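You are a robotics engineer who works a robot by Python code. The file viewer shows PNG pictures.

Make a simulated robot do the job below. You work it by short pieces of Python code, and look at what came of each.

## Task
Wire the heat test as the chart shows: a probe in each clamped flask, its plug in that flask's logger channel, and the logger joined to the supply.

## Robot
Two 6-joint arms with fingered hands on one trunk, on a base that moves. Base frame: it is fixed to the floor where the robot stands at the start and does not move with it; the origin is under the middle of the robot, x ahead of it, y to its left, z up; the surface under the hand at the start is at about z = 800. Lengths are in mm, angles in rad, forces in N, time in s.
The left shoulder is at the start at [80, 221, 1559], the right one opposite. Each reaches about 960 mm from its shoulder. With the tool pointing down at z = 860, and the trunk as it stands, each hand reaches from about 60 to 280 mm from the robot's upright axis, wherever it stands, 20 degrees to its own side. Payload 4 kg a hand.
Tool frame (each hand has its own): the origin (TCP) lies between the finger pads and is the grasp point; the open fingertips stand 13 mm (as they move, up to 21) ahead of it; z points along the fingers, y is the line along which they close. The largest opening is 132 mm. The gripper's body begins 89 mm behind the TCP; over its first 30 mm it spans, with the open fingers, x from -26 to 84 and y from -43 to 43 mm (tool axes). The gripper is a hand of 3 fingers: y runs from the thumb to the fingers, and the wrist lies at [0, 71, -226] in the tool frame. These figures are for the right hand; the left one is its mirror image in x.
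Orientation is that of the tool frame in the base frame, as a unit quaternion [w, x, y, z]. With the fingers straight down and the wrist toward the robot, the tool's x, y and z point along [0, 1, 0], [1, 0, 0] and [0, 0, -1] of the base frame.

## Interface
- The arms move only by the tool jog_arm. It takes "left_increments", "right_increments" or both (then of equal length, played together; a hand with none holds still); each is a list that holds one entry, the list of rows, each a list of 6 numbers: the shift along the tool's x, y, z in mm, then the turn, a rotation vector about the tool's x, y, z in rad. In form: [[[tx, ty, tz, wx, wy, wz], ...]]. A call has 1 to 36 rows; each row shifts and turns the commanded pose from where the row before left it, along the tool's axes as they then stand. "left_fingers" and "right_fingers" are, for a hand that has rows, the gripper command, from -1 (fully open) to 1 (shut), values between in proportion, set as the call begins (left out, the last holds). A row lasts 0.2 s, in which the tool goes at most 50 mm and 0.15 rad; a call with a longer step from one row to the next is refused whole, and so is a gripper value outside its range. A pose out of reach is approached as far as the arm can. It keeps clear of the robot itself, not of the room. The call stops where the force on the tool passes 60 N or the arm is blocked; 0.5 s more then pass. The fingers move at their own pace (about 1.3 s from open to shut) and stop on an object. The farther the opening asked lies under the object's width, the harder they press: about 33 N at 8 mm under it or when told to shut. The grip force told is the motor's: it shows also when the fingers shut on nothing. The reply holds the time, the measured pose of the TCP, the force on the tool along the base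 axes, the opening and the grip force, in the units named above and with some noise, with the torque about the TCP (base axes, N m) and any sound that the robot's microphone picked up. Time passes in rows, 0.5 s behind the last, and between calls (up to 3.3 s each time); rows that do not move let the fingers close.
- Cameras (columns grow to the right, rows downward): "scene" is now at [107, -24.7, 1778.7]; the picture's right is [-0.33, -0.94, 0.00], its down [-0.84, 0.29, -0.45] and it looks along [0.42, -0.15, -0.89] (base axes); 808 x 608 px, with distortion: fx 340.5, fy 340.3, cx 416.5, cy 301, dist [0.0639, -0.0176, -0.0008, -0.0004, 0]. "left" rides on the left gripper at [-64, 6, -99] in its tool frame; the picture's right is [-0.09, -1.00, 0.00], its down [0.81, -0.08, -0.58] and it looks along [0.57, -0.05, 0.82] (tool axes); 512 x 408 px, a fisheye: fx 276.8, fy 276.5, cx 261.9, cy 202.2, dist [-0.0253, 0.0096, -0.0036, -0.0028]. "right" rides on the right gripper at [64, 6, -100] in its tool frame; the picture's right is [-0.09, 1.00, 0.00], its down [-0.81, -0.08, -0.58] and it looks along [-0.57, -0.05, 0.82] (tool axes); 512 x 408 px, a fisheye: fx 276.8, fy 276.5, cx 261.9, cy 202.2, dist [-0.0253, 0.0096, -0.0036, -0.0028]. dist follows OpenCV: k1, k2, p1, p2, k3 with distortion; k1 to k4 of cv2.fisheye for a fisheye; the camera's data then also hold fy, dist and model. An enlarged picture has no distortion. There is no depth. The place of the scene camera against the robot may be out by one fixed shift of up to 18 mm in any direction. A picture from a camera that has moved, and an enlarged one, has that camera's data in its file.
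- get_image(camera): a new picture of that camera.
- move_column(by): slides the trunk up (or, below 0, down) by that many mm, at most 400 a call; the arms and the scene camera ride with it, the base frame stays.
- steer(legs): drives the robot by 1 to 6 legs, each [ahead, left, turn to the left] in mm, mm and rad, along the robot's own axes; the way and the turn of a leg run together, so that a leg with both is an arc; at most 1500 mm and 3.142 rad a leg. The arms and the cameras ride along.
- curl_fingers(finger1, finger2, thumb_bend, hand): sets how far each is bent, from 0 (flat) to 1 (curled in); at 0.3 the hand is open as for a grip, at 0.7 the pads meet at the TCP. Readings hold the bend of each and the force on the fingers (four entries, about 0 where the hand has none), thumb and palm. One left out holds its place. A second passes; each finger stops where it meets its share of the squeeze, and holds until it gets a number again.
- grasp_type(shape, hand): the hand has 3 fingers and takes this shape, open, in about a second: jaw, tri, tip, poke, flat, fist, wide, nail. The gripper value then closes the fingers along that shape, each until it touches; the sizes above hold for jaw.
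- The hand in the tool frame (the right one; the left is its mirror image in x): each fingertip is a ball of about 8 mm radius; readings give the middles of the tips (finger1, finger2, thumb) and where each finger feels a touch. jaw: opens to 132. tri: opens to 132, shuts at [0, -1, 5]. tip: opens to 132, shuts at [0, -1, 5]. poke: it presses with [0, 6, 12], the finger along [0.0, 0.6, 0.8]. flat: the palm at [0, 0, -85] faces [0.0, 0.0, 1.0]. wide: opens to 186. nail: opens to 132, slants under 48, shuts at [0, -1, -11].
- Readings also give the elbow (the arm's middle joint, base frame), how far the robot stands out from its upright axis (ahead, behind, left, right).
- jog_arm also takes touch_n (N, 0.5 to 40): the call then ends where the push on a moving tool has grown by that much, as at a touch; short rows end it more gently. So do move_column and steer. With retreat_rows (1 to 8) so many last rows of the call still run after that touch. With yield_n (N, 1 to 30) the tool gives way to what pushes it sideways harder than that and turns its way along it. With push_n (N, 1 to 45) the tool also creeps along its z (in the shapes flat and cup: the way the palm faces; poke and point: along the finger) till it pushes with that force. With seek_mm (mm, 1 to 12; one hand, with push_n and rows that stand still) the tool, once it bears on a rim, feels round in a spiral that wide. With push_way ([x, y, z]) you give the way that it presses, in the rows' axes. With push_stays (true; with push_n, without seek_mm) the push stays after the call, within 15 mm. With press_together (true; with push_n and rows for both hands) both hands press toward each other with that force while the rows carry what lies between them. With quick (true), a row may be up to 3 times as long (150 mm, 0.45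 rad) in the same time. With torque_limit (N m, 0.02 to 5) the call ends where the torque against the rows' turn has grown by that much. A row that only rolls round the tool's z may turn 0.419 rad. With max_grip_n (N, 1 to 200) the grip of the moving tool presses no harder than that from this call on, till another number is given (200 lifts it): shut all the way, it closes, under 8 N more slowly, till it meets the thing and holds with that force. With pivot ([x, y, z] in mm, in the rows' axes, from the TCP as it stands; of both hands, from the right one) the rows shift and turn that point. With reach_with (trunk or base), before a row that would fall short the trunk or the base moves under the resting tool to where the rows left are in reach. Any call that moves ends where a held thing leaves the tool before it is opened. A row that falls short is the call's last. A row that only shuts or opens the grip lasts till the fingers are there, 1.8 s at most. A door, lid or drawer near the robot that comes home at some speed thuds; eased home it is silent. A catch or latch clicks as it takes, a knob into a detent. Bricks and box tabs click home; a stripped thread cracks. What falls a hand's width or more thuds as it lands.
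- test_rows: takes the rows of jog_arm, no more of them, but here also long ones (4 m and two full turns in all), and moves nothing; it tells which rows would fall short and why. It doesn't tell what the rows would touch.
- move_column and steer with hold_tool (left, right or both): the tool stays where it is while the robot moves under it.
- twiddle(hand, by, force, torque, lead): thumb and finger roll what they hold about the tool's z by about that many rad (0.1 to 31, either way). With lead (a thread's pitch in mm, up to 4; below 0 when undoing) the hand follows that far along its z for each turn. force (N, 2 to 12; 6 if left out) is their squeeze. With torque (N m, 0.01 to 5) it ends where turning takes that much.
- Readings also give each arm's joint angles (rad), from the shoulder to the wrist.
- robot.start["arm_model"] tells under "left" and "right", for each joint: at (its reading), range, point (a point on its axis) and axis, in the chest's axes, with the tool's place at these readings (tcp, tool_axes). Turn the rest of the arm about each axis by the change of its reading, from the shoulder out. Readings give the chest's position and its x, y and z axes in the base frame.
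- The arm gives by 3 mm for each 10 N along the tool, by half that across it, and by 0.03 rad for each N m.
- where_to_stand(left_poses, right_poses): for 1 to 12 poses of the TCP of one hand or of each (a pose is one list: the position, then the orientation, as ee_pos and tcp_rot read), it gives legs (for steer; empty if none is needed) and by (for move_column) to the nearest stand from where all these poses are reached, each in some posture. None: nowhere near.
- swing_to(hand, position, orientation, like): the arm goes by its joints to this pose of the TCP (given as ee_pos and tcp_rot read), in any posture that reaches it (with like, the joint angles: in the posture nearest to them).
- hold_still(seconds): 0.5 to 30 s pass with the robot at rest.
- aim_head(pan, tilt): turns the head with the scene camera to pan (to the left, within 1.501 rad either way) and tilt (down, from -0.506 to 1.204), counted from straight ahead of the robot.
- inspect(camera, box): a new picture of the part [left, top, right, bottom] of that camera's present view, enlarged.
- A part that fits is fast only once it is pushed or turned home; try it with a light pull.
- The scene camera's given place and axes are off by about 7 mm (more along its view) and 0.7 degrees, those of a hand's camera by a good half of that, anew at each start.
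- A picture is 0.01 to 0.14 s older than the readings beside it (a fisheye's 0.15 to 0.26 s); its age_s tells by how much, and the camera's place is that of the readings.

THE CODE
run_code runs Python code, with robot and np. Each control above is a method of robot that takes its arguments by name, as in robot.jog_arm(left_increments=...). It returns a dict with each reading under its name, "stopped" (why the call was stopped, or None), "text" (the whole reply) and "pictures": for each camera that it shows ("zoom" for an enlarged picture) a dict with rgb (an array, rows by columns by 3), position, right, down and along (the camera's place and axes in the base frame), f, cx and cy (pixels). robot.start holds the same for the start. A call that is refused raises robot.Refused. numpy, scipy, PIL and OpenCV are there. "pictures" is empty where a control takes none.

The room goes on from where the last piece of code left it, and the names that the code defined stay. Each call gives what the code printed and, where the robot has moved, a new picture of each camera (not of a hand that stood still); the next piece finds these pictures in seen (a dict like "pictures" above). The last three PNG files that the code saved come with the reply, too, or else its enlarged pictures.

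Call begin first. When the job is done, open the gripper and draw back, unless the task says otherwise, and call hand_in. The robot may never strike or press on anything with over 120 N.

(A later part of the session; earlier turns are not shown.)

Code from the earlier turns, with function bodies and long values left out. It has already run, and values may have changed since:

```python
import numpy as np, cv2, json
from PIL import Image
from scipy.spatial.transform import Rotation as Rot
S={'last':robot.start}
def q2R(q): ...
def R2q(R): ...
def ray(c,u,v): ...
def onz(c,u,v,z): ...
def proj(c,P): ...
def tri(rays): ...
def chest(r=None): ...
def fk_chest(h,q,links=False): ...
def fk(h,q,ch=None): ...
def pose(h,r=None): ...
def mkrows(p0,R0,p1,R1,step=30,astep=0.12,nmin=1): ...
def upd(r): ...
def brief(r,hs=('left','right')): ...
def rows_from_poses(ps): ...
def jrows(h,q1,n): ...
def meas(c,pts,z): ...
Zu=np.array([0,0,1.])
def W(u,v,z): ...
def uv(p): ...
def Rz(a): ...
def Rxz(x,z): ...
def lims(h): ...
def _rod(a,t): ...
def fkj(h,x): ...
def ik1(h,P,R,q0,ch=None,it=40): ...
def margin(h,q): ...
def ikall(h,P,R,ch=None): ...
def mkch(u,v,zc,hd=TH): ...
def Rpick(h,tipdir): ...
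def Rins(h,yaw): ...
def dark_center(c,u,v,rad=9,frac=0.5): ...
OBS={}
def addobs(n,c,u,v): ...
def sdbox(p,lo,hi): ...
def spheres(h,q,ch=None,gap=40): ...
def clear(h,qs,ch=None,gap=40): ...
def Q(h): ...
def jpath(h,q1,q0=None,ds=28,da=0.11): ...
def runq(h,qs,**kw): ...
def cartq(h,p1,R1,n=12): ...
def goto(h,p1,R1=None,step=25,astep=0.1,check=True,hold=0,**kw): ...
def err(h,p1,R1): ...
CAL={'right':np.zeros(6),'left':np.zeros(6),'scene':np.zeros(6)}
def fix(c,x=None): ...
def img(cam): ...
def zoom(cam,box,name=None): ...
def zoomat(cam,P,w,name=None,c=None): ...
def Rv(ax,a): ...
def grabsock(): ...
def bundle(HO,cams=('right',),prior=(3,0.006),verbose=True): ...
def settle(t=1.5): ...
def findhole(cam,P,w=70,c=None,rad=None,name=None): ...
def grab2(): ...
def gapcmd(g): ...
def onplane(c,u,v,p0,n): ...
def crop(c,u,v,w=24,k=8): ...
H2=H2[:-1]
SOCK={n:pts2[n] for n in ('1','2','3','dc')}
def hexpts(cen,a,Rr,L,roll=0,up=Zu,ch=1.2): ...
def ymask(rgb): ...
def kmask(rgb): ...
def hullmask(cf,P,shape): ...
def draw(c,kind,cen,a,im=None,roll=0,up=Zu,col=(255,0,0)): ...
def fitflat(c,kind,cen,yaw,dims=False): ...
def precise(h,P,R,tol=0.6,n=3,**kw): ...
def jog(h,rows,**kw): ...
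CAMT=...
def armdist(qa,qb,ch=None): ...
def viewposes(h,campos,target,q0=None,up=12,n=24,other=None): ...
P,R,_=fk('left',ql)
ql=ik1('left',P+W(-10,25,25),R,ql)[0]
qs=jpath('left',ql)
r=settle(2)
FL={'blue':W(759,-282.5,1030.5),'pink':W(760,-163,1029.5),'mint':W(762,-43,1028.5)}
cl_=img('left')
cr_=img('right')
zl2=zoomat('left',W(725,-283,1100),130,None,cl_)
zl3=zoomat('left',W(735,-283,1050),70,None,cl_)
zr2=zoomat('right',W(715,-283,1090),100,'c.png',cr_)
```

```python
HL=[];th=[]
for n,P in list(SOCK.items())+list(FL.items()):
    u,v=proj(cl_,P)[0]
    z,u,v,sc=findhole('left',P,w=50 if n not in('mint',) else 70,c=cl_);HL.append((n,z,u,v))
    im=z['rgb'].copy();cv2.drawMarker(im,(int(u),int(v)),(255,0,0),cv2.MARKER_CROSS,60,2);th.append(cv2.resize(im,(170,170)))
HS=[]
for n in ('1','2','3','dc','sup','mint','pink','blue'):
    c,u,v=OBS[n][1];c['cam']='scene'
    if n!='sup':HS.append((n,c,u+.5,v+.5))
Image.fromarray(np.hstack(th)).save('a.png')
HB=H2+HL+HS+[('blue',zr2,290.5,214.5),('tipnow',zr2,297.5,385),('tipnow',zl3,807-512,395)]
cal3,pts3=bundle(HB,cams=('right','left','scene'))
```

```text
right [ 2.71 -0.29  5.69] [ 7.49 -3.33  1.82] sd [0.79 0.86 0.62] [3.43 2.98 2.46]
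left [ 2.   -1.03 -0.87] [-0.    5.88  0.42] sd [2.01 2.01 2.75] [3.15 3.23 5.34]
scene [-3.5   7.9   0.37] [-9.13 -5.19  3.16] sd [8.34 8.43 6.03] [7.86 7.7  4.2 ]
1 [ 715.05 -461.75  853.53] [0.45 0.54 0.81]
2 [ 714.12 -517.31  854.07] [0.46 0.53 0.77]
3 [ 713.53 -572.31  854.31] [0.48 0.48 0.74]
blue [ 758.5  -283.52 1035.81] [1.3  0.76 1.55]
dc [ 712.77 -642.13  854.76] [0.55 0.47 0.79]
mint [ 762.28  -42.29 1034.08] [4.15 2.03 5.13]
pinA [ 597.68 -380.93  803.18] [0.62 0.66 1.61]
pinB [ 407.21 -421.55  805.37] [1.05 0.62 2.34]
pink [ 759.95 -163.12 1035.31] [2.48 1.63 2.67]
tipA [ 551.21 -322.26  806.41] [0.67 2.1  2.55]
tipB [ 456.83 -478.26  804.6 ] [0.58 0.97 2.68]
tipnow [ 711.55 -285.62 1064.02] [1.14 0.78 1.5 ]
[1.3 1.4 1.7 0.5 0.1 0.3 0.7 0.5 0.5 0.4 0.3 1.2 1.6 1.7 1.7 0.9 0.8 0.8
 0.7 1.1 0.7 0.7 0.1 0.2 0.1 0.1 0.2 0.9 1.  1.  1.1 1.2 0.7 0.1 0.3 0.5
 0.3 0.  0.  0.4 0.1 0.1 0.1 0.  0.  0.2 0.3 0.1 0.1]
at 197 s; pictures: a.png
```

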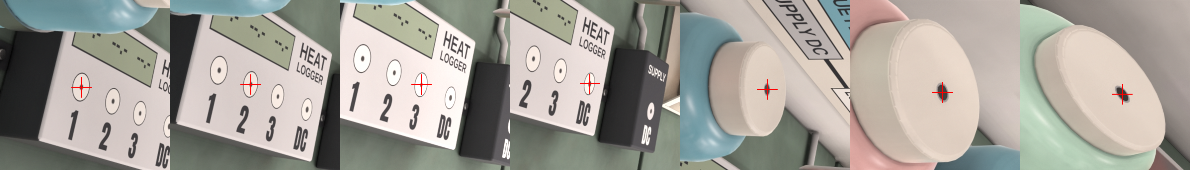

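```python
CAL.update(cal3);SOCK={n:pts3[n] for n in ('1','2','3','dc')};FL={n:pts3[n] for n in FL}
def planeN(c,a,b):
    cf=fix(c);n=np.cross(ray(cf,*a)[1],ray(cf,*b)[1]);return n/np.linalg.norm(n)
def axis2(c1,a1,b1,c2,a2,b2):
    d=np.cross(planeN(c1,a1,b1),planeN(c2,a2,b2));d/=np.linalg.norm(d);return d if d[2]<0 else -d
ax=axis2(zl2,(140,303),(335,317),zr2,(297.5,385),(256,42))
p,R=pose('right');HOLD=dict(tip=R.T@(pts3['tipnow']-p),ax=R.T@ax);print(uv(ax)*100,HOLD['tip'],HOLD['ax']*100)
def upright(h,yaw):
    Rn=Rins(h,yaw);a=Rn@HOLD['ax'];c=np.cross(a,-Zu);return Rot.from_rotvec(c/max(np.linalg.norm(c),1e-9)*np.arcsin(np.linalg.norm(c))).as_matrix()@Rn
def tipto(h,T,R,**kw): return precise(h,T-R@HOLD['tip'],R,**kw)
Ri=upright('right',0)
r=tipto('right',FL['blue']+[0,0,10],Ri,step=10);r=settle(2);brief(r,['right'])
p,R=pose('right');print(uv(p+R@HOLD['tip']-FL['blue']))
zl=zoomat('left',FL['blue']+[0,0,35],90);zr=zoomat('right',FL['blue']+[0,0,25],80)
def mark(c,Ps,col=(255,0,0)):
    im=c['rgb'].copy()
    for P in Ps:
        u,v=proj(fix(c),P)[0];cv2.drawMarker(im,(int(u),int(v)),col,cv2.MARKER_CROSS,7,1)
    return im
Ps=[FL['blue'],p+R@HOLD['tip'],p+R@(HOLD['tip']-40*HOLD['ax'])]
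Image.fromarray(np.hstack([mark(zl,Ps),mark(zr,Ps)])).save('a.png')
```

```text
[  1.68   0.79 -99.98] [-95.58   0.89  -4.11] [-99.98  -1.07   1.72]
t=202.8 stop=None
 right: p=[ 814.6  -13.9 1140.8] F=[-0.9  0.   0.3] M=[0.01, -0.01, -0.01] gap=8.8 grip=21.9 q=[-0.476, 0.454, 0.0, 1.545, 0.496, -0.489, 1.124]
[ 0.46 -0.76  9.48]
at 203 s; pictures: scene, right, a.png
```

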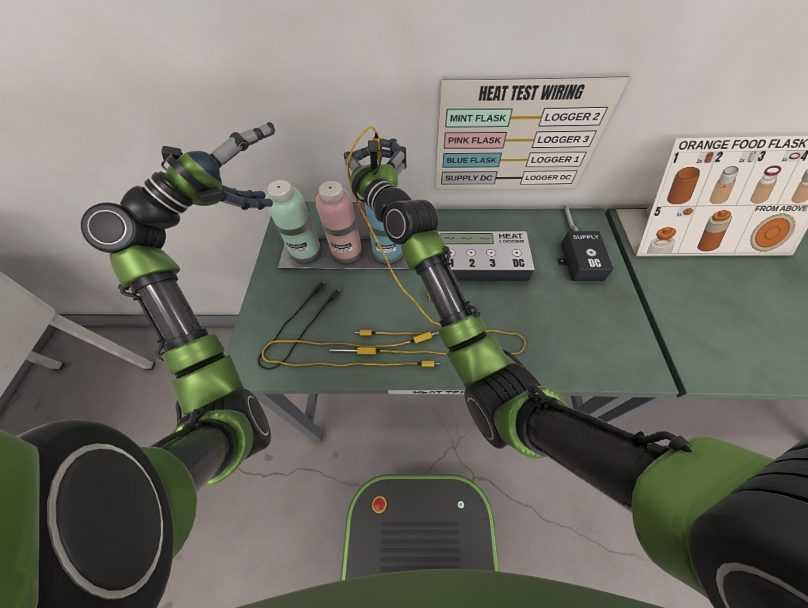

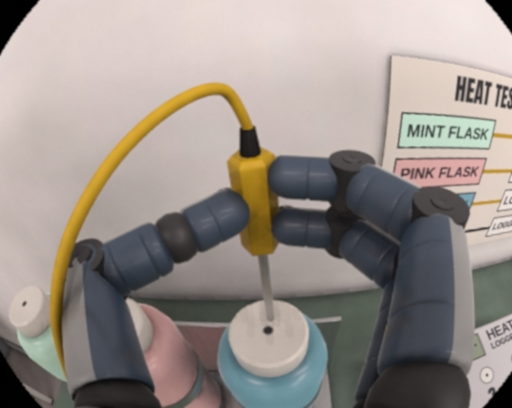

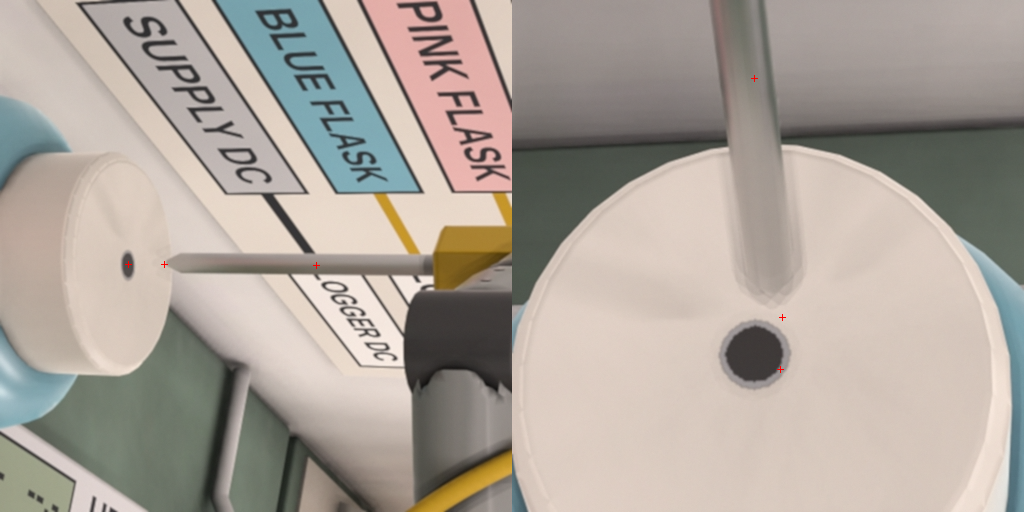

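```python
def tri2(c1,a,c2,b): return tri([ray(fix(c1),*a),ray(fix(c2),*b)])
def pair(cl,tl,hl,cr,tr,hr):
    T,e1=tri2(cl,tl,cr,tr);H,e2=tri2(cl,hl,cr,hr);print('tip',uv(T),np.round(e1,1),'hole',uv(H),np.round(e2,1),'tip-hole',uv(T-H));return T,H
T,H=pair(zl,(165,263.5),np.array(dark_center(zl,128,265,rad=20))+.5,zr,(772-512,309),np.array(dark_center(zr,755-512,354,rad=45))+.5)
def shift(h,d,n=1,hold=2,**kw):
    p,R=pose(h);return jog(h,[list(R.T@np.array(d)/n)+[0,0,0]]*n+[[0]*6]*hold,**kw)
d=H-T+[0,0,4];r=shift('right',d,3);r=settle(1.5);print(uv(pose('right')[0]-p),uv(d))
zl=zoomat('left',H+[0,0,10],50);zr=zoomat('right',H+[0,0,10],50)
Image.fromarray(np.hstack([zl['rgb'],zr['rgb']])).save('a.png')
```

```text
tip [ 759.06 -283.35 1046.02] [0.4 0.4] hole [ 758.12 -281.04 1037.54] [1.1 1.1] tip-hole [ 0.94 -2.32  8.47]
[ 0.22  1.83 -2.7 ] [-0.94  2.32 -4.47]
at 205 s; pictures: scene, right, a.png
```

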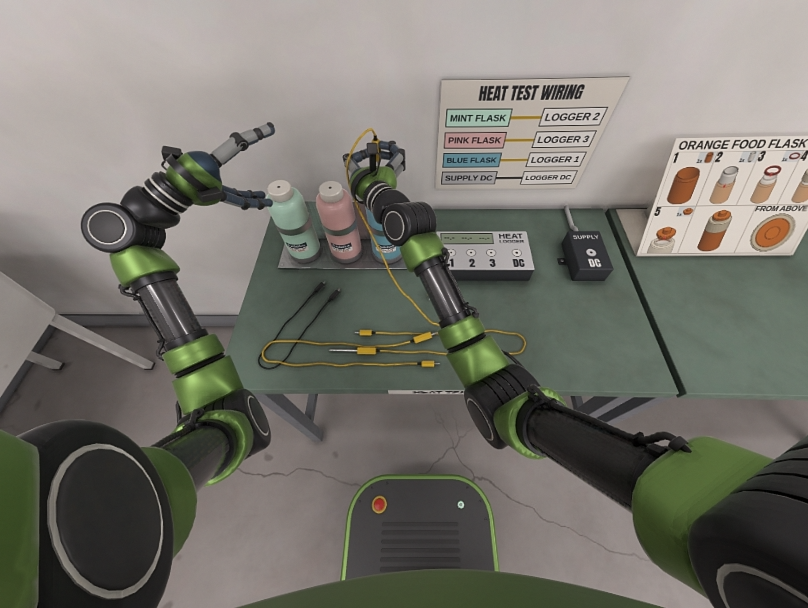

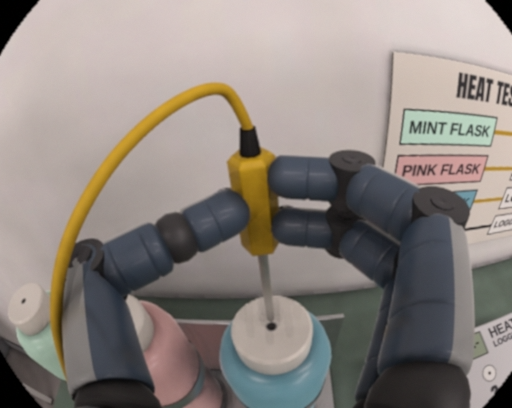

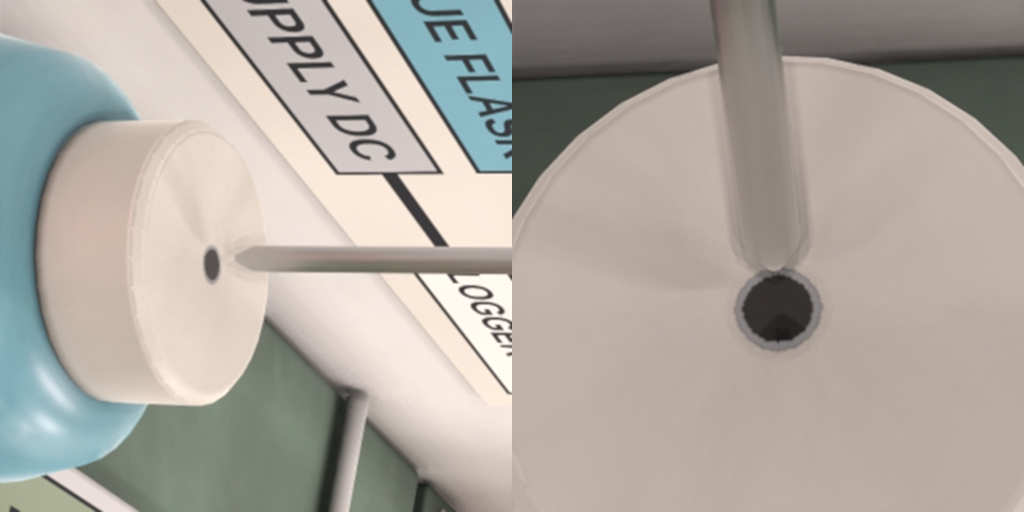

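```python
def mf(h,t=1.0):
    r=settle(t);return uv(np.array(r[h+'_mean force']))
r=shift('right',W(-1.0,0,0));print('F',mf('right'));p0=pose('right')[0]
r=shift('right',W(0,0,-18),12,hold=0,touch_n=4);print(r['stopped']);print('F',mf('right'),uv(pose('right')[0]-p0),S['last']['right_finger_gap'])
zl=zoomat('left',H+[0,0,30],90);zr=zoomat('right',H+[0,0,20],80)
Image.fromarray(np.hstack([zl['rgb'],zr['rgb']])).save('a.png')
```

```text
F [-0.15  0.26 -0.39]
None
F [-0.4   0.46 -0.1 ] [  0.08   1.14 -18.3 ] 8.8
at 211 s; pictures: scene, right, a.png
```

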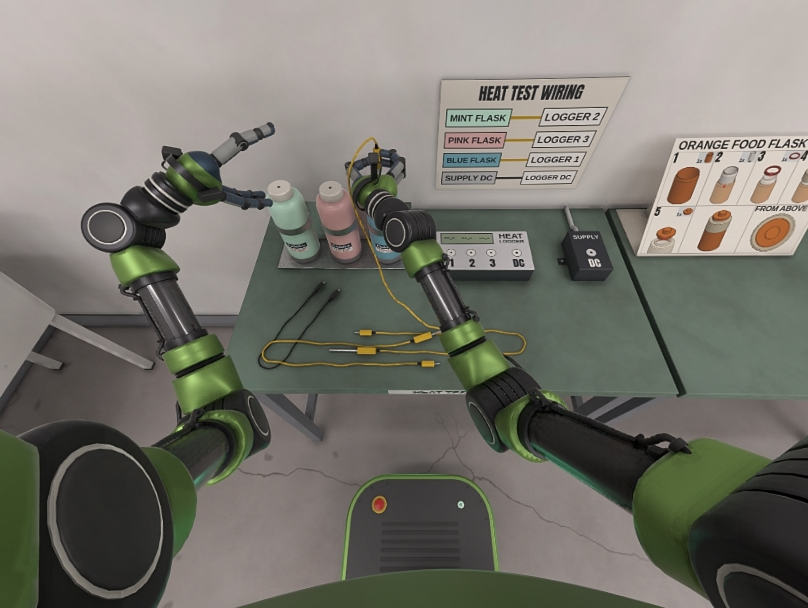

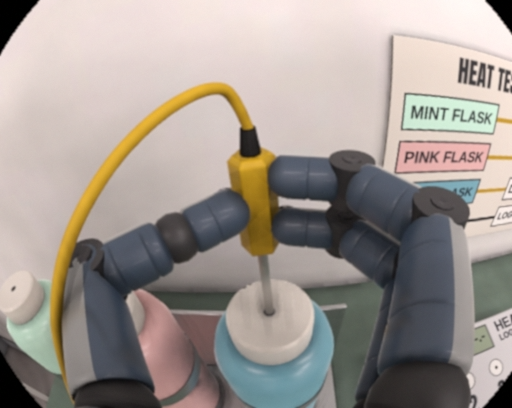

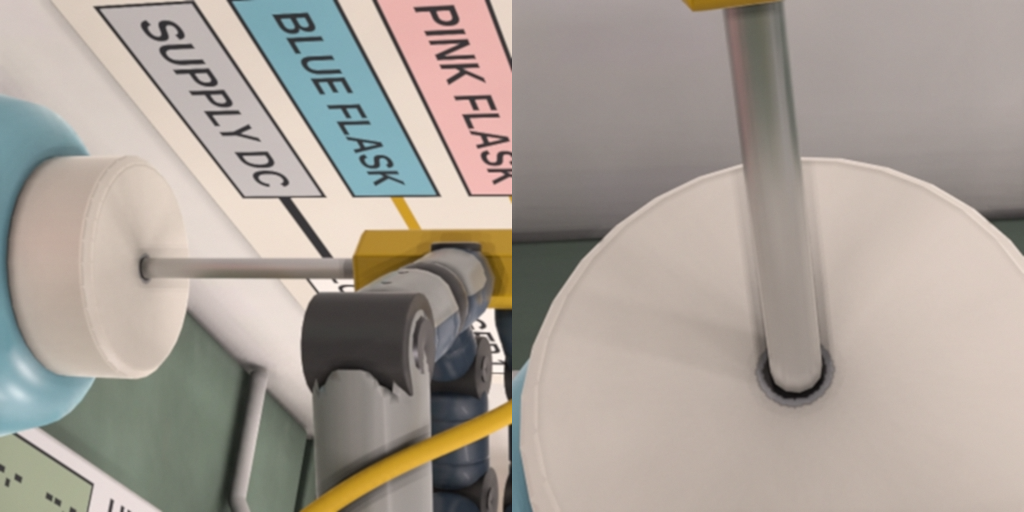

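```python
for i in range(5):
    r=shift('right',W(0,0,-13),9,hold=0,touch_n=5);F=mf('right',0.8);print(r['stopped'],'F',F,uv(pose('right')[0]-p0),S['last']['right_finger_gap'],[l for l in r['text'].split('\n') if 'sound' in l or 'click' in l])
    if r['stopped']:break
zl=zoomat('left',H+[0,0,15],90);zr=zoomat('right',H+[0,0,10],110)
Image.fromarray(np.hstack([zl['rgb'],zr['rgb']])).save('a.png')
```

```text
None F [0.41 0.09 0.04] [ -1.05   1.85 -31.6 ] 8.6 []
None F [ 0.38 -0.23  5.13] [ -1.42   1.98 -42.7 ] 8.6 []
stopped in row 7 (right hand): the force on the tool changed by as much as was asked; the commanded pose now lies on the row's line, as far along as the tool got F [-0.05  0.45 -3.25] [ -1.2    2.01 -45.2 ] 8.6 []
at 220 s; pictures: scene, right, a.png
```

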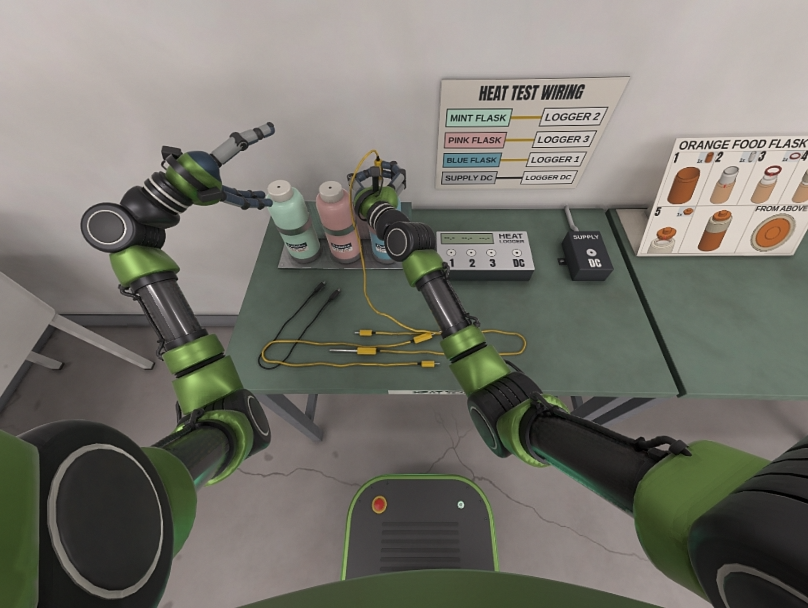

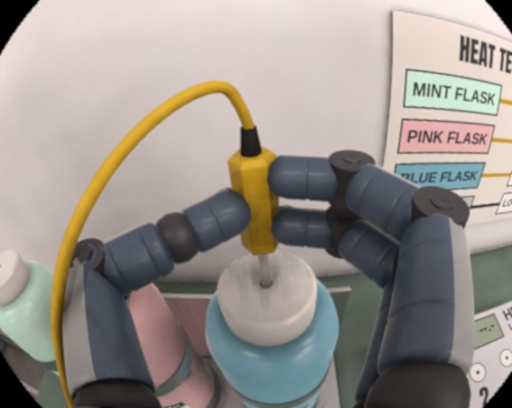

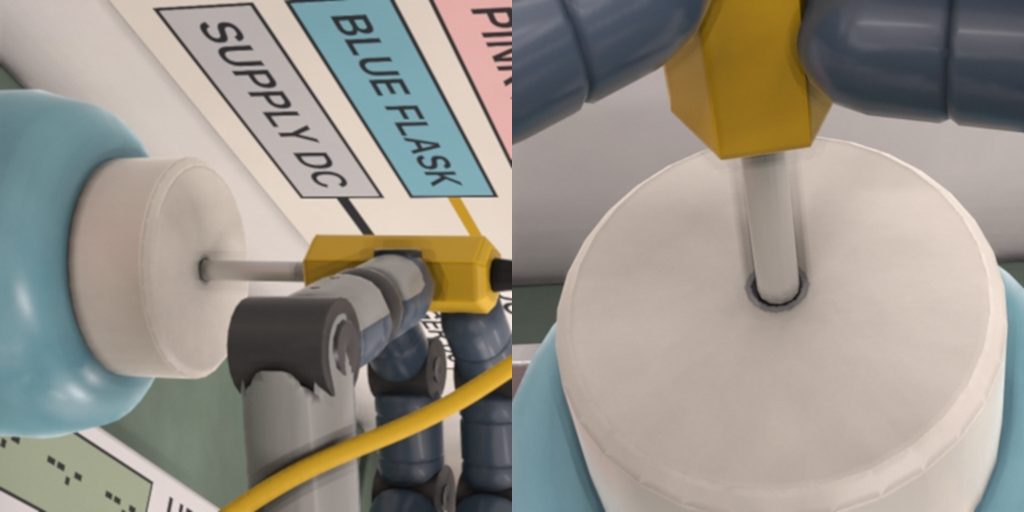

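```python
def extra(r):
    ks=('time_s','left_','right_','trunk','robot x','stands','chest','head','left joints','right joints')
    return [l for l in r['text'].split('\n') if not l.startswith(ks)]
print(extra(r))
for i in range(9):
    r=shift('right',W(0,0,-1.5),2,hold=0);e=extra(r);F=mf('right',0.6);print('F',F,uv(pose('right')[0]-p0),S['last']['right_finger_gap'],e)
    if F[2]>15:break
zl=zoomat('left',H+[0,0,15],90);zr=zoomat('right',H+[0,0,10],110)
Image.fromarray(np.hstack([zl['rgb'],zr['rgb']])).save('a.png')
```

```text
["stopped in row 7 (right hand): the force on the tool changed by as much as was asked; the commanded pose now lies on the row's line, as far along as the tool got"]
F [-0.38  0.67 -2.99] [ -0.95   2.13 -45.2 ] 8.6 []
F [0.58 0.02 2.48] [ -1.45   2.2  -45.2 ] 8.6 []
F [0.28 0.44 5.86] [ -1.33   2.27 -45.3 ] 8.6 []
F [1.21 0.38 6.65] [ -1.64   2.27 -45.5 ] 8.6 []
F [0.02 0.63 7.83] [ -1.82   1.17 -47.1 ] 8.6 []
F [-0.3   0.16  8.  ] [ -2.52   0.35 -49.  ] 8.6 []
F [-0.07  0.28  7.89] [ -1.52   1.7  -49.7 ] 8.6 []
F [ 0.67 -0.11  7.84] [ -1.84   1.7  -49.9 ] 8.6 []
F [-0.2   0.34  8.08] [ -1.16   0.62 -52.7 ] 8.6 []
at 230 s; pictures: scene, right, a.png
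```

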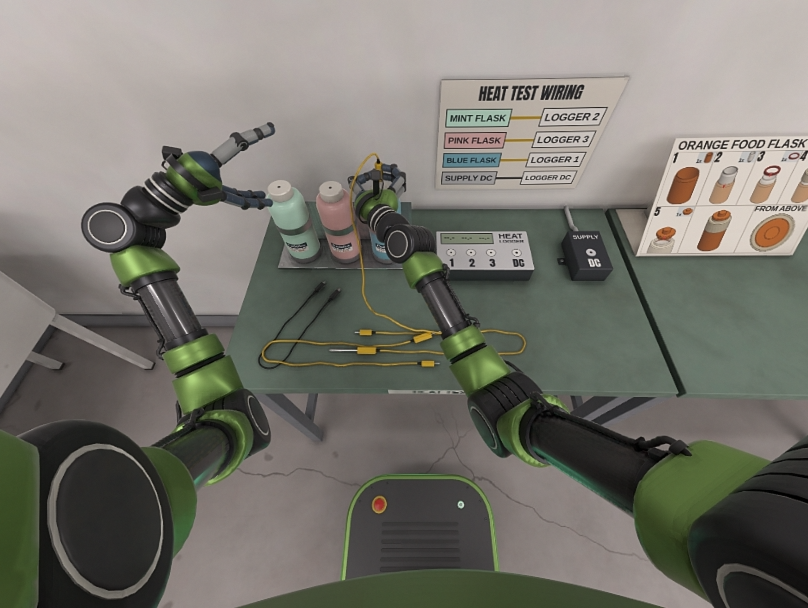

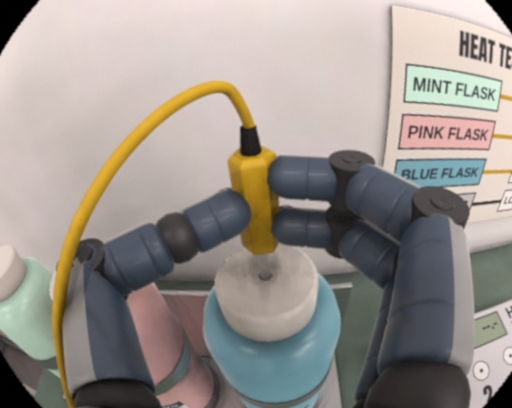

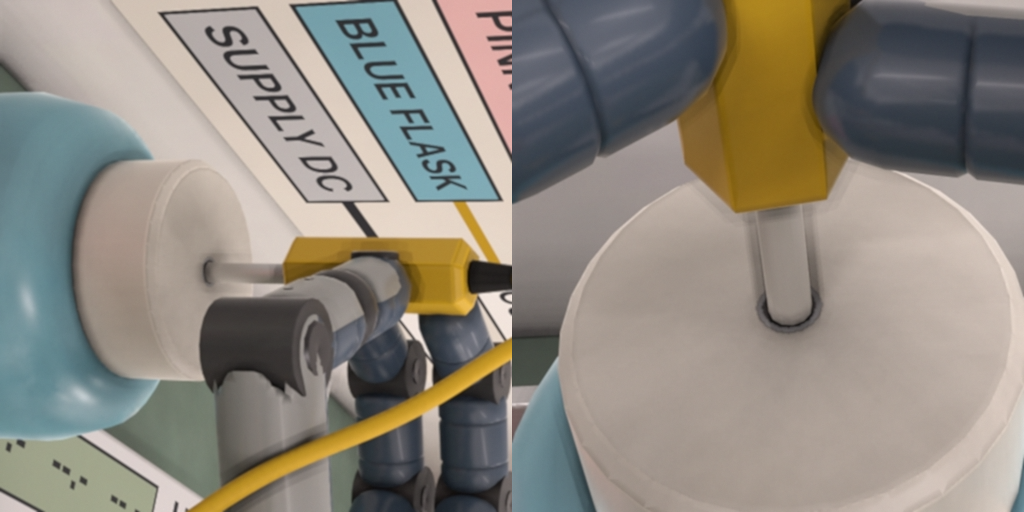

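```python
for i in range(14):
    r=shift('right',W(0,0,-4 if i<4 else -2),3,hold=0);e=extra(r);F=mf('right',0.6);print('F',F,uv(pose('right')[0]-p0),S['last']['right_finger_gap'],S['last']['right_finger forces'],e)
    if F[2]>14:break
zl=zoomat('left',H+[0,0,15],90);zr=zoomat('right',H+[0,0,10],130)
Image.fromarray(np.hstack([zl['rgb'],zr['rgb']])).save('a.png')
```

```text
F [0.77 0.85 8.94] [ -1.43   1.35 -55.6 ] 8.6 [8.9, 9.4, 0.1, 0.0, 19.2, 0.0] []
F [-0.15  0.47  7.64] [ -0.83   1.25 -60.1 ] 8.6 [9.2, 9.5, 0.0, 0.0, 19.1, 0.0] []
F [0.8  0.26 8.81] [ -2.36   0.83 -62.6 ] 8.6 [9.1, 9.4, 0.1, 0.1, 19.3, 0.1] []
F [0.67 1.61 8.45] [ -1.69   1.23 -66.7 ] 8.3 [9.0, 9.2, 0.1, 0.0, 20.3, 0.0] []
F [0.52 0.63 8.39] [ -2.28   1.96 -71.  ] 8.3 [9.1, 9.7, 0.0, 0.1, 19.6, 0.1] []
F [1.34 0.96 8.36] [ -1.55   1.92 -72.3 ] 8.3 [9.1, 9.6, 0.0, 0.0, 19.9, 0.1] []
F [0.9  0.51 8.44] [ -1.37   1.54 -74.4 ] 8.3 [9.2, 9.6, 0.0, 0.0, 19.8, 0.0] []
F [1.63 1.99 9.18] [ -1.8    0.31 -75.5 ] 8.3 [9.0, 9.2, 0.0, 0.1, 20.7, 0.0] ['heard: snap']
F [ 1.45  2.09 11.29] [ -1.67   0.37 -77.4 ] 8.3 [9.0, 9.2, 0.0, 0.0, 20.9, 0.0] []
F [ 1.09  0.85 15.25] [ -1.64   0.47 -77.7 ] 8.3 [9.5, 9.7, 0.1, 0.0, 20.5, 0.1] []
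at 245 s; pictures: scene, right, a.png
```

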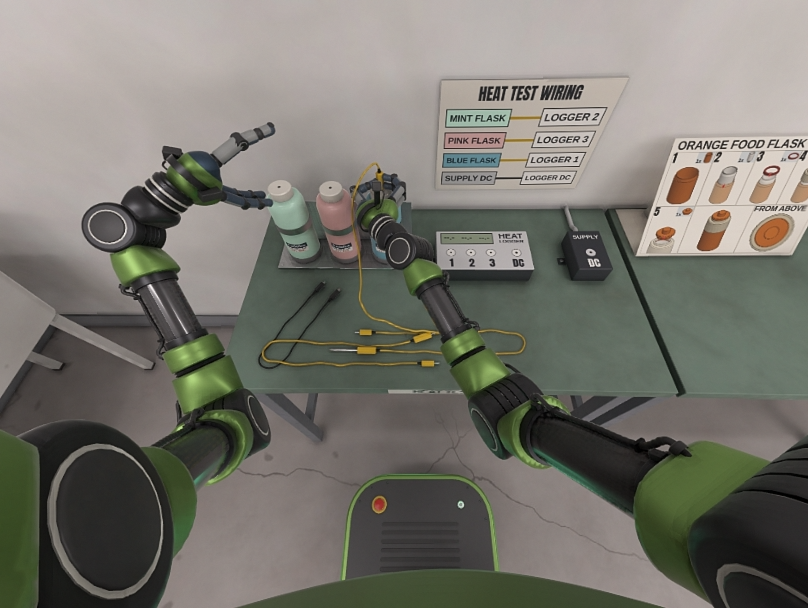

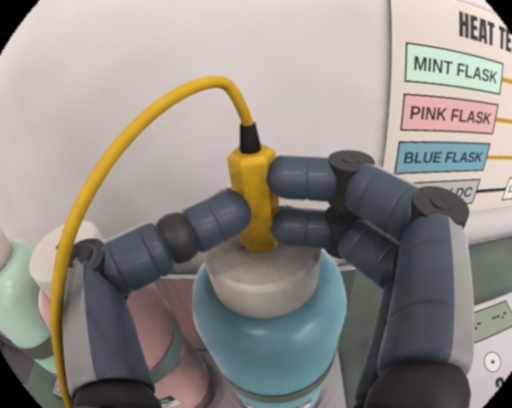

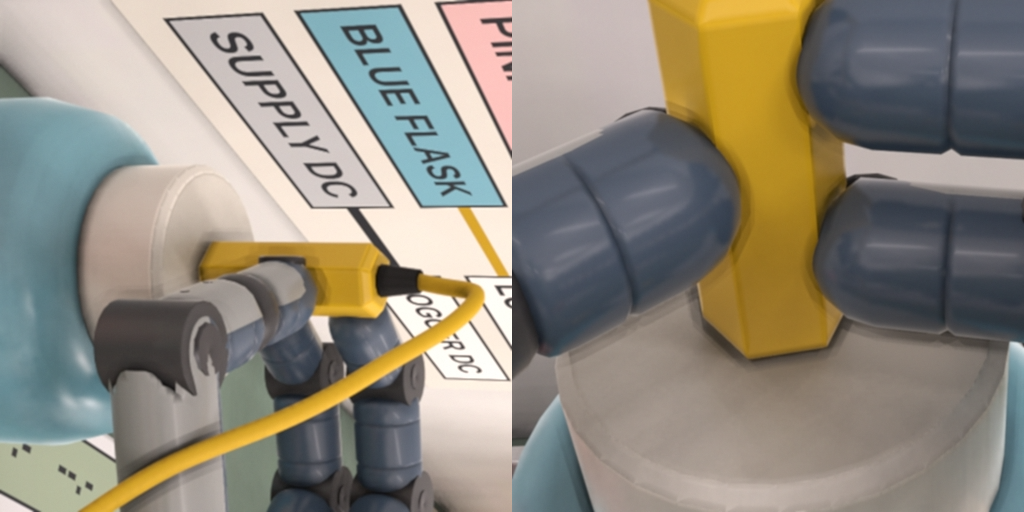

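```python
def relax(h,target=0,n=8,tol=1.5):
    for i in range(n):
        F=mf(h,0.6)
        if abs(F[2]-target)<tol:break
        shift(h,[0,0,float(np.clip((F[2]-target)*0.25,-2.5,2.5))],1,hold=0)
    print('relax F',F,uv(pose(h)[0]));return F
relax('right',-5);relax('right',0)
r=jog('right',[[0]*6]*6,right_fingers=gapcmd(38));brief(r,['right'])
r=shift('right',W(-30,0,4),5,hold=0,touch_n=4);print(r['stopped'])
r=shift('right',W(-90,-20,20),10,hold=0,touch_n=4);print(r['stopped']);r=settle(1);brief(r,['right'])
zoom('scene',[250,130,590,385],'a.png');
```

```text
relax F [-0.19  0.51 -6.24] [ 762.75 -281.12 1061.  ]
relax F [0.86 0.33 0.29] [ 762.43 -281.12 1061.4 ]
t=255.8 stop=None
 right: p=[ 811.9  -13.3 1061.5] F=[ 0.4  0.  -0.2] M=[0.0, -0.01, 0.0] gap=38.0 grip=0.0 q=[-0.483, 0.403, 0.0, 1.382, 0.778, -0.314, 0.817]
None
None
t=262.9 stop=None
 right: p=[ 706.4  -72.8 1086.2] F=[ 0.2  0.1 -0.7] M=[-0.01, 0.02, 0.01] gap=38.7 grip=0.0 q=[-0.574, 0.115, 0.0, 1.857, 0.309, -0.431, 1.288]
at 263 s; pictures: scene, right, a.png
```

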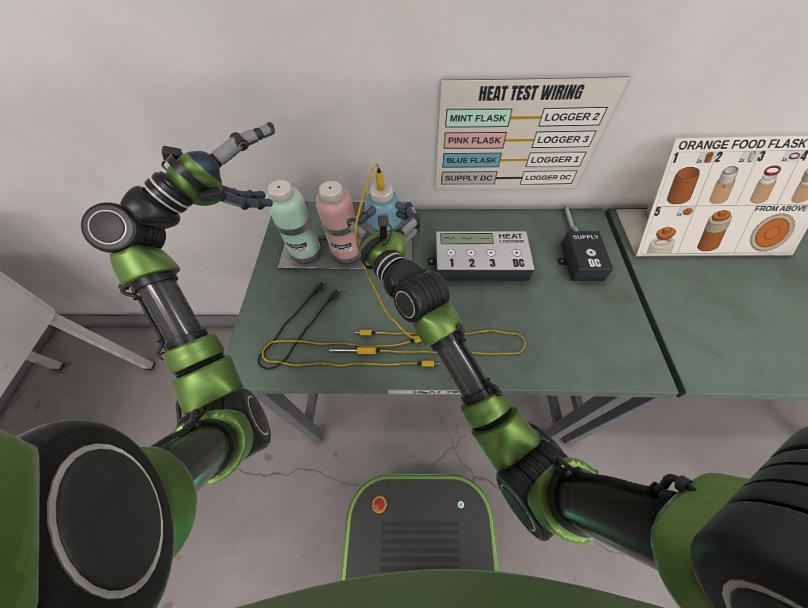

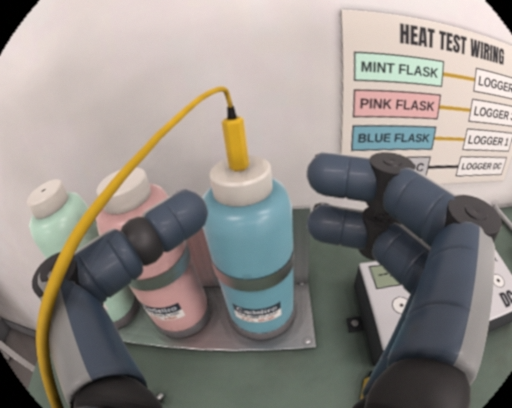

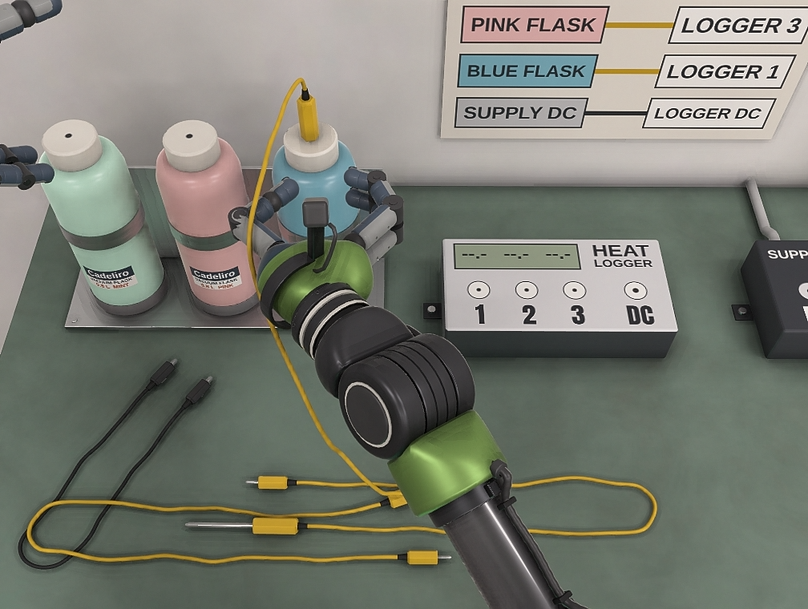

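```python
r=shift('right',W(-10,-150,-30),14,hold=0,touch_n=4);print(r['stopped']);r=settle(1);brief(r,['right'])
zoom('scene',[250,130,590,385],'a.png');zoom('left',[0,80,330,408],'b.png');
```

```text
None
t=270.5 stop=None
 right: p=[ 746.1 -218.4 1056. ] F=[ 1.   0.2 -0.3] M=[0.0, 0.0, 0.01] gap=38.3 grip=0.0 q=[-0.215, -0.08, 0.0, 1.988, 0.995, -0.592, 0.66]
at 271 s; pictures: scene, right, a.png, b.png
```

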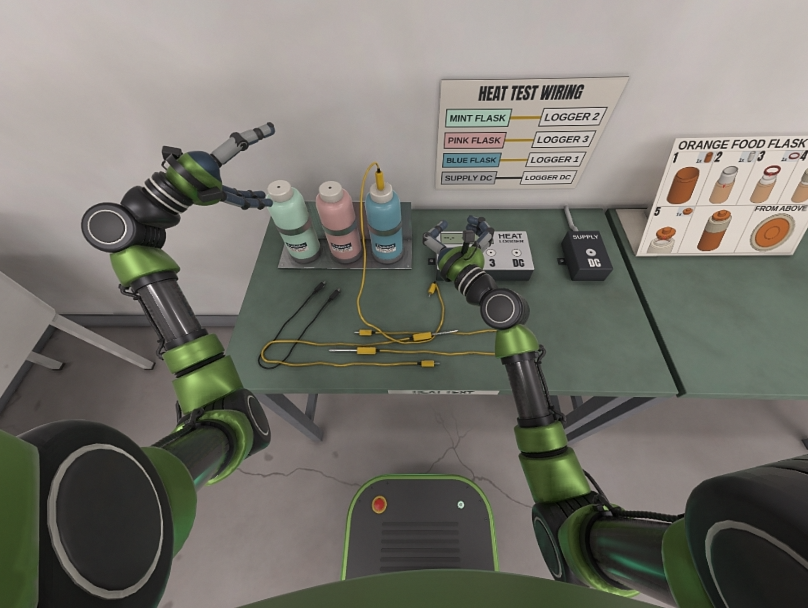

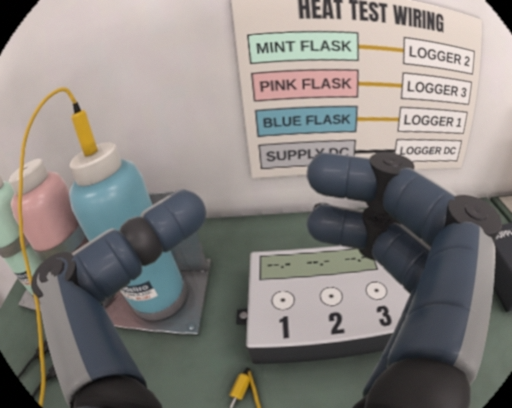

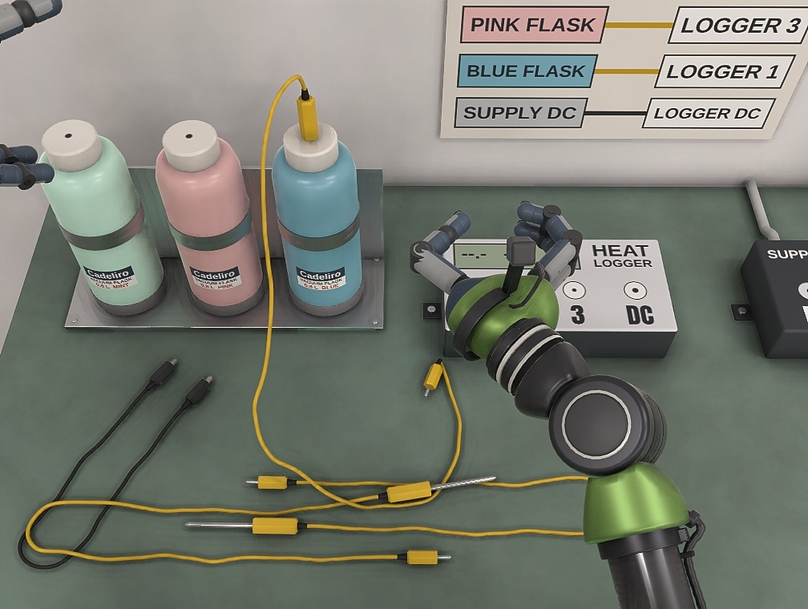

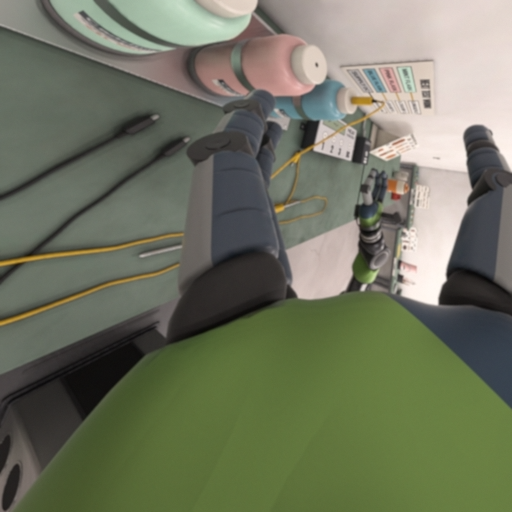

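```python
zs=zoom('scene',[345,268,475,366],'a.png');cf=fix(zs)
print(uv(onz(fix(img('scene')),433,289,804)))
tipd=W(-0.92,0.38,0);Rg=Rpick('right',tipd);P=W(600,-410,900)
print(ikall('right',P,Rg))
q1=ik1('right',P,Rg,[-0.2,0.2,0,1.6,0.8,-1.3,-1.5])[0];qs=jpath('right',q1);print(q1,len(qs),clear('right',qs,gap=38))
for q in qs[::4]:
    P_,R_,_=fk('right',q);print(uv(P_).round())
```

```text
[ 627.66 -413.34  804.  ]
[array([-0.24,  0.42,  0.  ,  1.53,  0.55, -1.51,  2.29]), array([-0.24,  0.42,  0.  ,  1.53, -2.59,  1.51, -0.85])]
[-0.24  0.42  0.    1.53  0.55 -1.51 -3.99] 47 {'logger': (64, 'f1', 46)}
[ 628. -452. 1058.]
[ 636. -430. 1084.]
[ 634. -396. 1102.]
[ 624. -357. 1108.]
[ 606. -320. 1099.]
[ 584. -291. 1075.]
[ 562. -276. 1041.]
[ 544. -278. 1000.]
[ 536. -296.  961.]
[ 539. -327.  929.]
[ 555. -363.  908.]
[ 583. -396.  899.]
at 271 s; pictures: a.png
```

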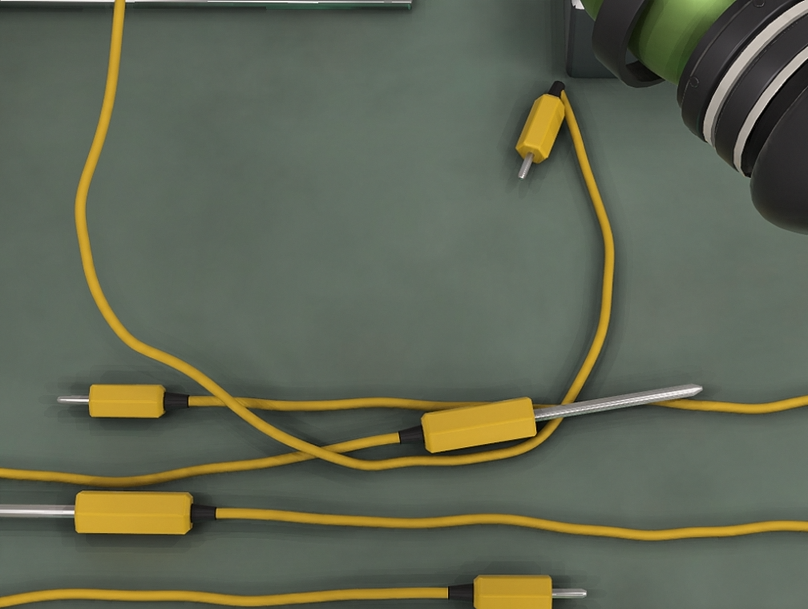

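```python
cen,a=fitflat(zs,'plug',onz(cf,540,128,803.5),np.radians(158))
for u,v in ((560,84),(567,105),(580,150),(596,195),(610,250),(604,320),(566,76),(0,0)): 
    P=onz(cf,u,v,799);print(uv(P),'ax,lat',round((P-cen)@a,1),round((P-cen)@np.cross(Zu,a),1))
for h,sg in (('right',1),('right',-1),('left',1),('left',-1)):
    s=ikall(h,np.r_[cen[:2],799],Rpick(h,sg*a));print(h,sg,[(q,round(margin(h,q),2)) for q in s],clear(h,s[:1],gap=22))
```

```text
plug cen [ 629.93 -411.41  803.54] yaw 157.8 R,L 7.55 30 misfit 0.118
[ 656.38 -420.23  799.  ] ax,lat -27.8 -1.8
[ 644.81 -423.05  799.  ] ax,lat -18.2 5.2
[ 620.5  -428.08  799.  ] ax,lat 2.4 19.0
[ 596.85 -434.29  799.  ] ax,lat 22.0 33.7
[ 568.79 -439.26  799.  ] ax,lat 46.1 48.8
[ 534.38 -435.31  799.  ] ax,lat 79.5 58.2
[ 660.82 -423.08  799.  ] ax,lat -33.0 -0.8
[ 705.13 -161.    799.  ] ax,lat 24.8 -260.3
right 1 [(array([-0.22,  0.48,  0.  ,  1.15,  0.59, -1.24,  2.09]), 0.77), (array([-0.22,  0.48,  0.  ,  1.15, -2.55,  1.24, -1.05]), 0.31)] {'table': (-11, 'f1', 0), 'flasks': (62, 'kt', 0), 'logger': (18, 'f1', 0)}
right -1 [] {}
left 1 [(array([-0.31,  0.77,  0.  ,  0.64,  0.7 , -1.49,  1.41]), 0.51), (array([-0.31,  0.77,  0.  ,  0.64, -2.44,  1.49, -1.73]), 0.42)] {'table': (-11, 'f1', 0), 'flasks': (3, 'wrist', 0), 'logger': (21, 'f2', 0)}
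left -1 [(array([-0.54,  0.81,  0.  ,  0.57, -0.69, -1.52, -1.33]), 0.49), (array([-0.54,  0.81,  0.  ,  0.57,  2.45,  1.52,  1.81]), 0.41)] {'table': (-11, 'f1', 0), 'flasks': (62, 'kt', 0), 'logger': (18, 'f1', 0)}
at 271 s; pictures: none, as the robot has not moved
```

```python
Rg=Rpick('right',a);P=cen+20*a;P[2]=900
q1=ikall('right',P,Rg)[0];qs=jpath('right',q1);print(q1,len(qs),clear('right',qs,gap=38),[uv(fk('right',q)[0]).round() for q in qs[::4]])
r=runq('right',qs)
P[2]=860;r=goto('right',P,Rg,right_fingers=gapcmd(46));r=settle(2)
c=img('right');zp=zoomat('right',cen,130,None,c);cen,a=fitflat(zp,'plug',cen,np.radians(158))
Image.fromarray(draw(zp,'plug',cen,a)).save('a.png')
```

```text
[-0.24  0.46  0.    1.47  0.55 -1.49  2.28] 17 {'flasks': (57, 'th', 8), 'logger': (36, 'f1', 13)} [array([ 628., -452., 1058.]), array([ 655., -412.,  990.]), array([ 656., -394.,  934.]), array([ 638., -394.,  903.]), array([ 611., -404.,  900.])]
plug cen [ 626.5  -408.82  803.54] yaw 159.6 R,L 7.55 30 misfit 0.083
at 277 s; pictures: scene, right, a.png
```

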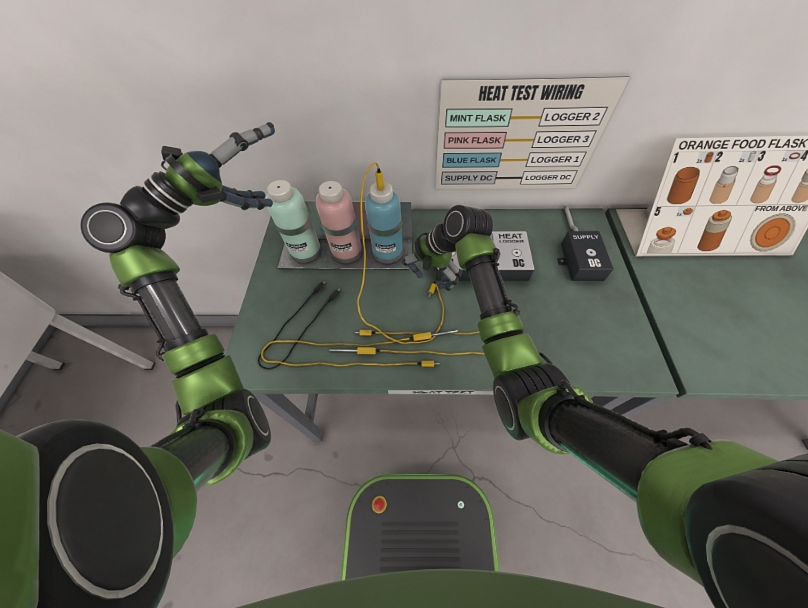

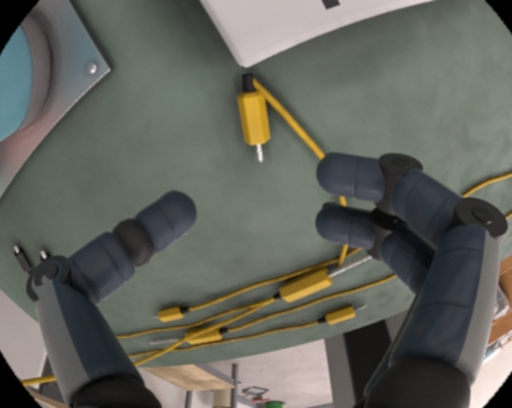

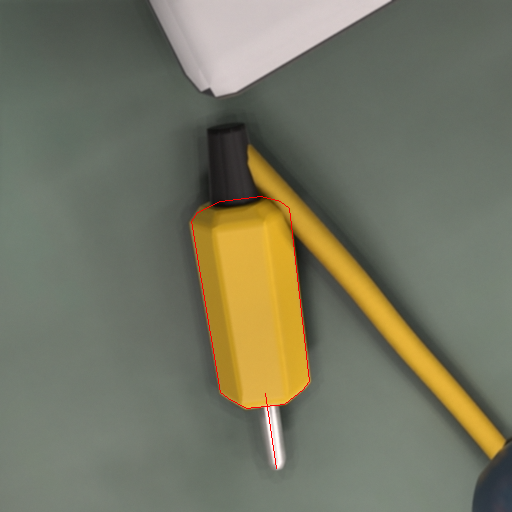

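```python
Rg=Rpick('right',a);yv=Rg[:,1];print(S['last']['right_fingertips'])
P=cen+25*a+(18.5-31)*yv;P[2]=825
r=precise('right',P,Rg);P[2]=801.5
r=goto('right',P,Rg,step=3,touch_n=3);r=settle(1);print(err('right',P,Rg));zoom('right',[170,80,410,300],'a.png')
r=shift('right',-14*yv,7,hold=0,touch_n=4);r=settle(1);zoom('right',[170,80,410,300],'b.png')
r=shift('right',-12*yv-5*a,7,hold=0,touch_n=4);r=settle(1);zoom('right',[170,80,410,300],'c.png');brief(r,['right'])
```

```text
[[12.2, 30.5, -11.6], [-12.1, 31.3, -11.0], [0.1, -32.6, -11.9]]
(array([-0.94,  0.55, -0.2 ]), array([-2.,  2., -2.]))
t=288.1 stop=None
 right: p=[ 707.8 -141.6  800.4] F=[-1.6 -0.5  0. ] M=[0.02, 0.03, -0.02] gap=45.7 grip=0.1 q=[-0.304, 0.475, 0.0, 1.161, 0.571, -1.216, 2.145]
at 288 s; pictures: scene, right, a.png, b.png, c.png
```

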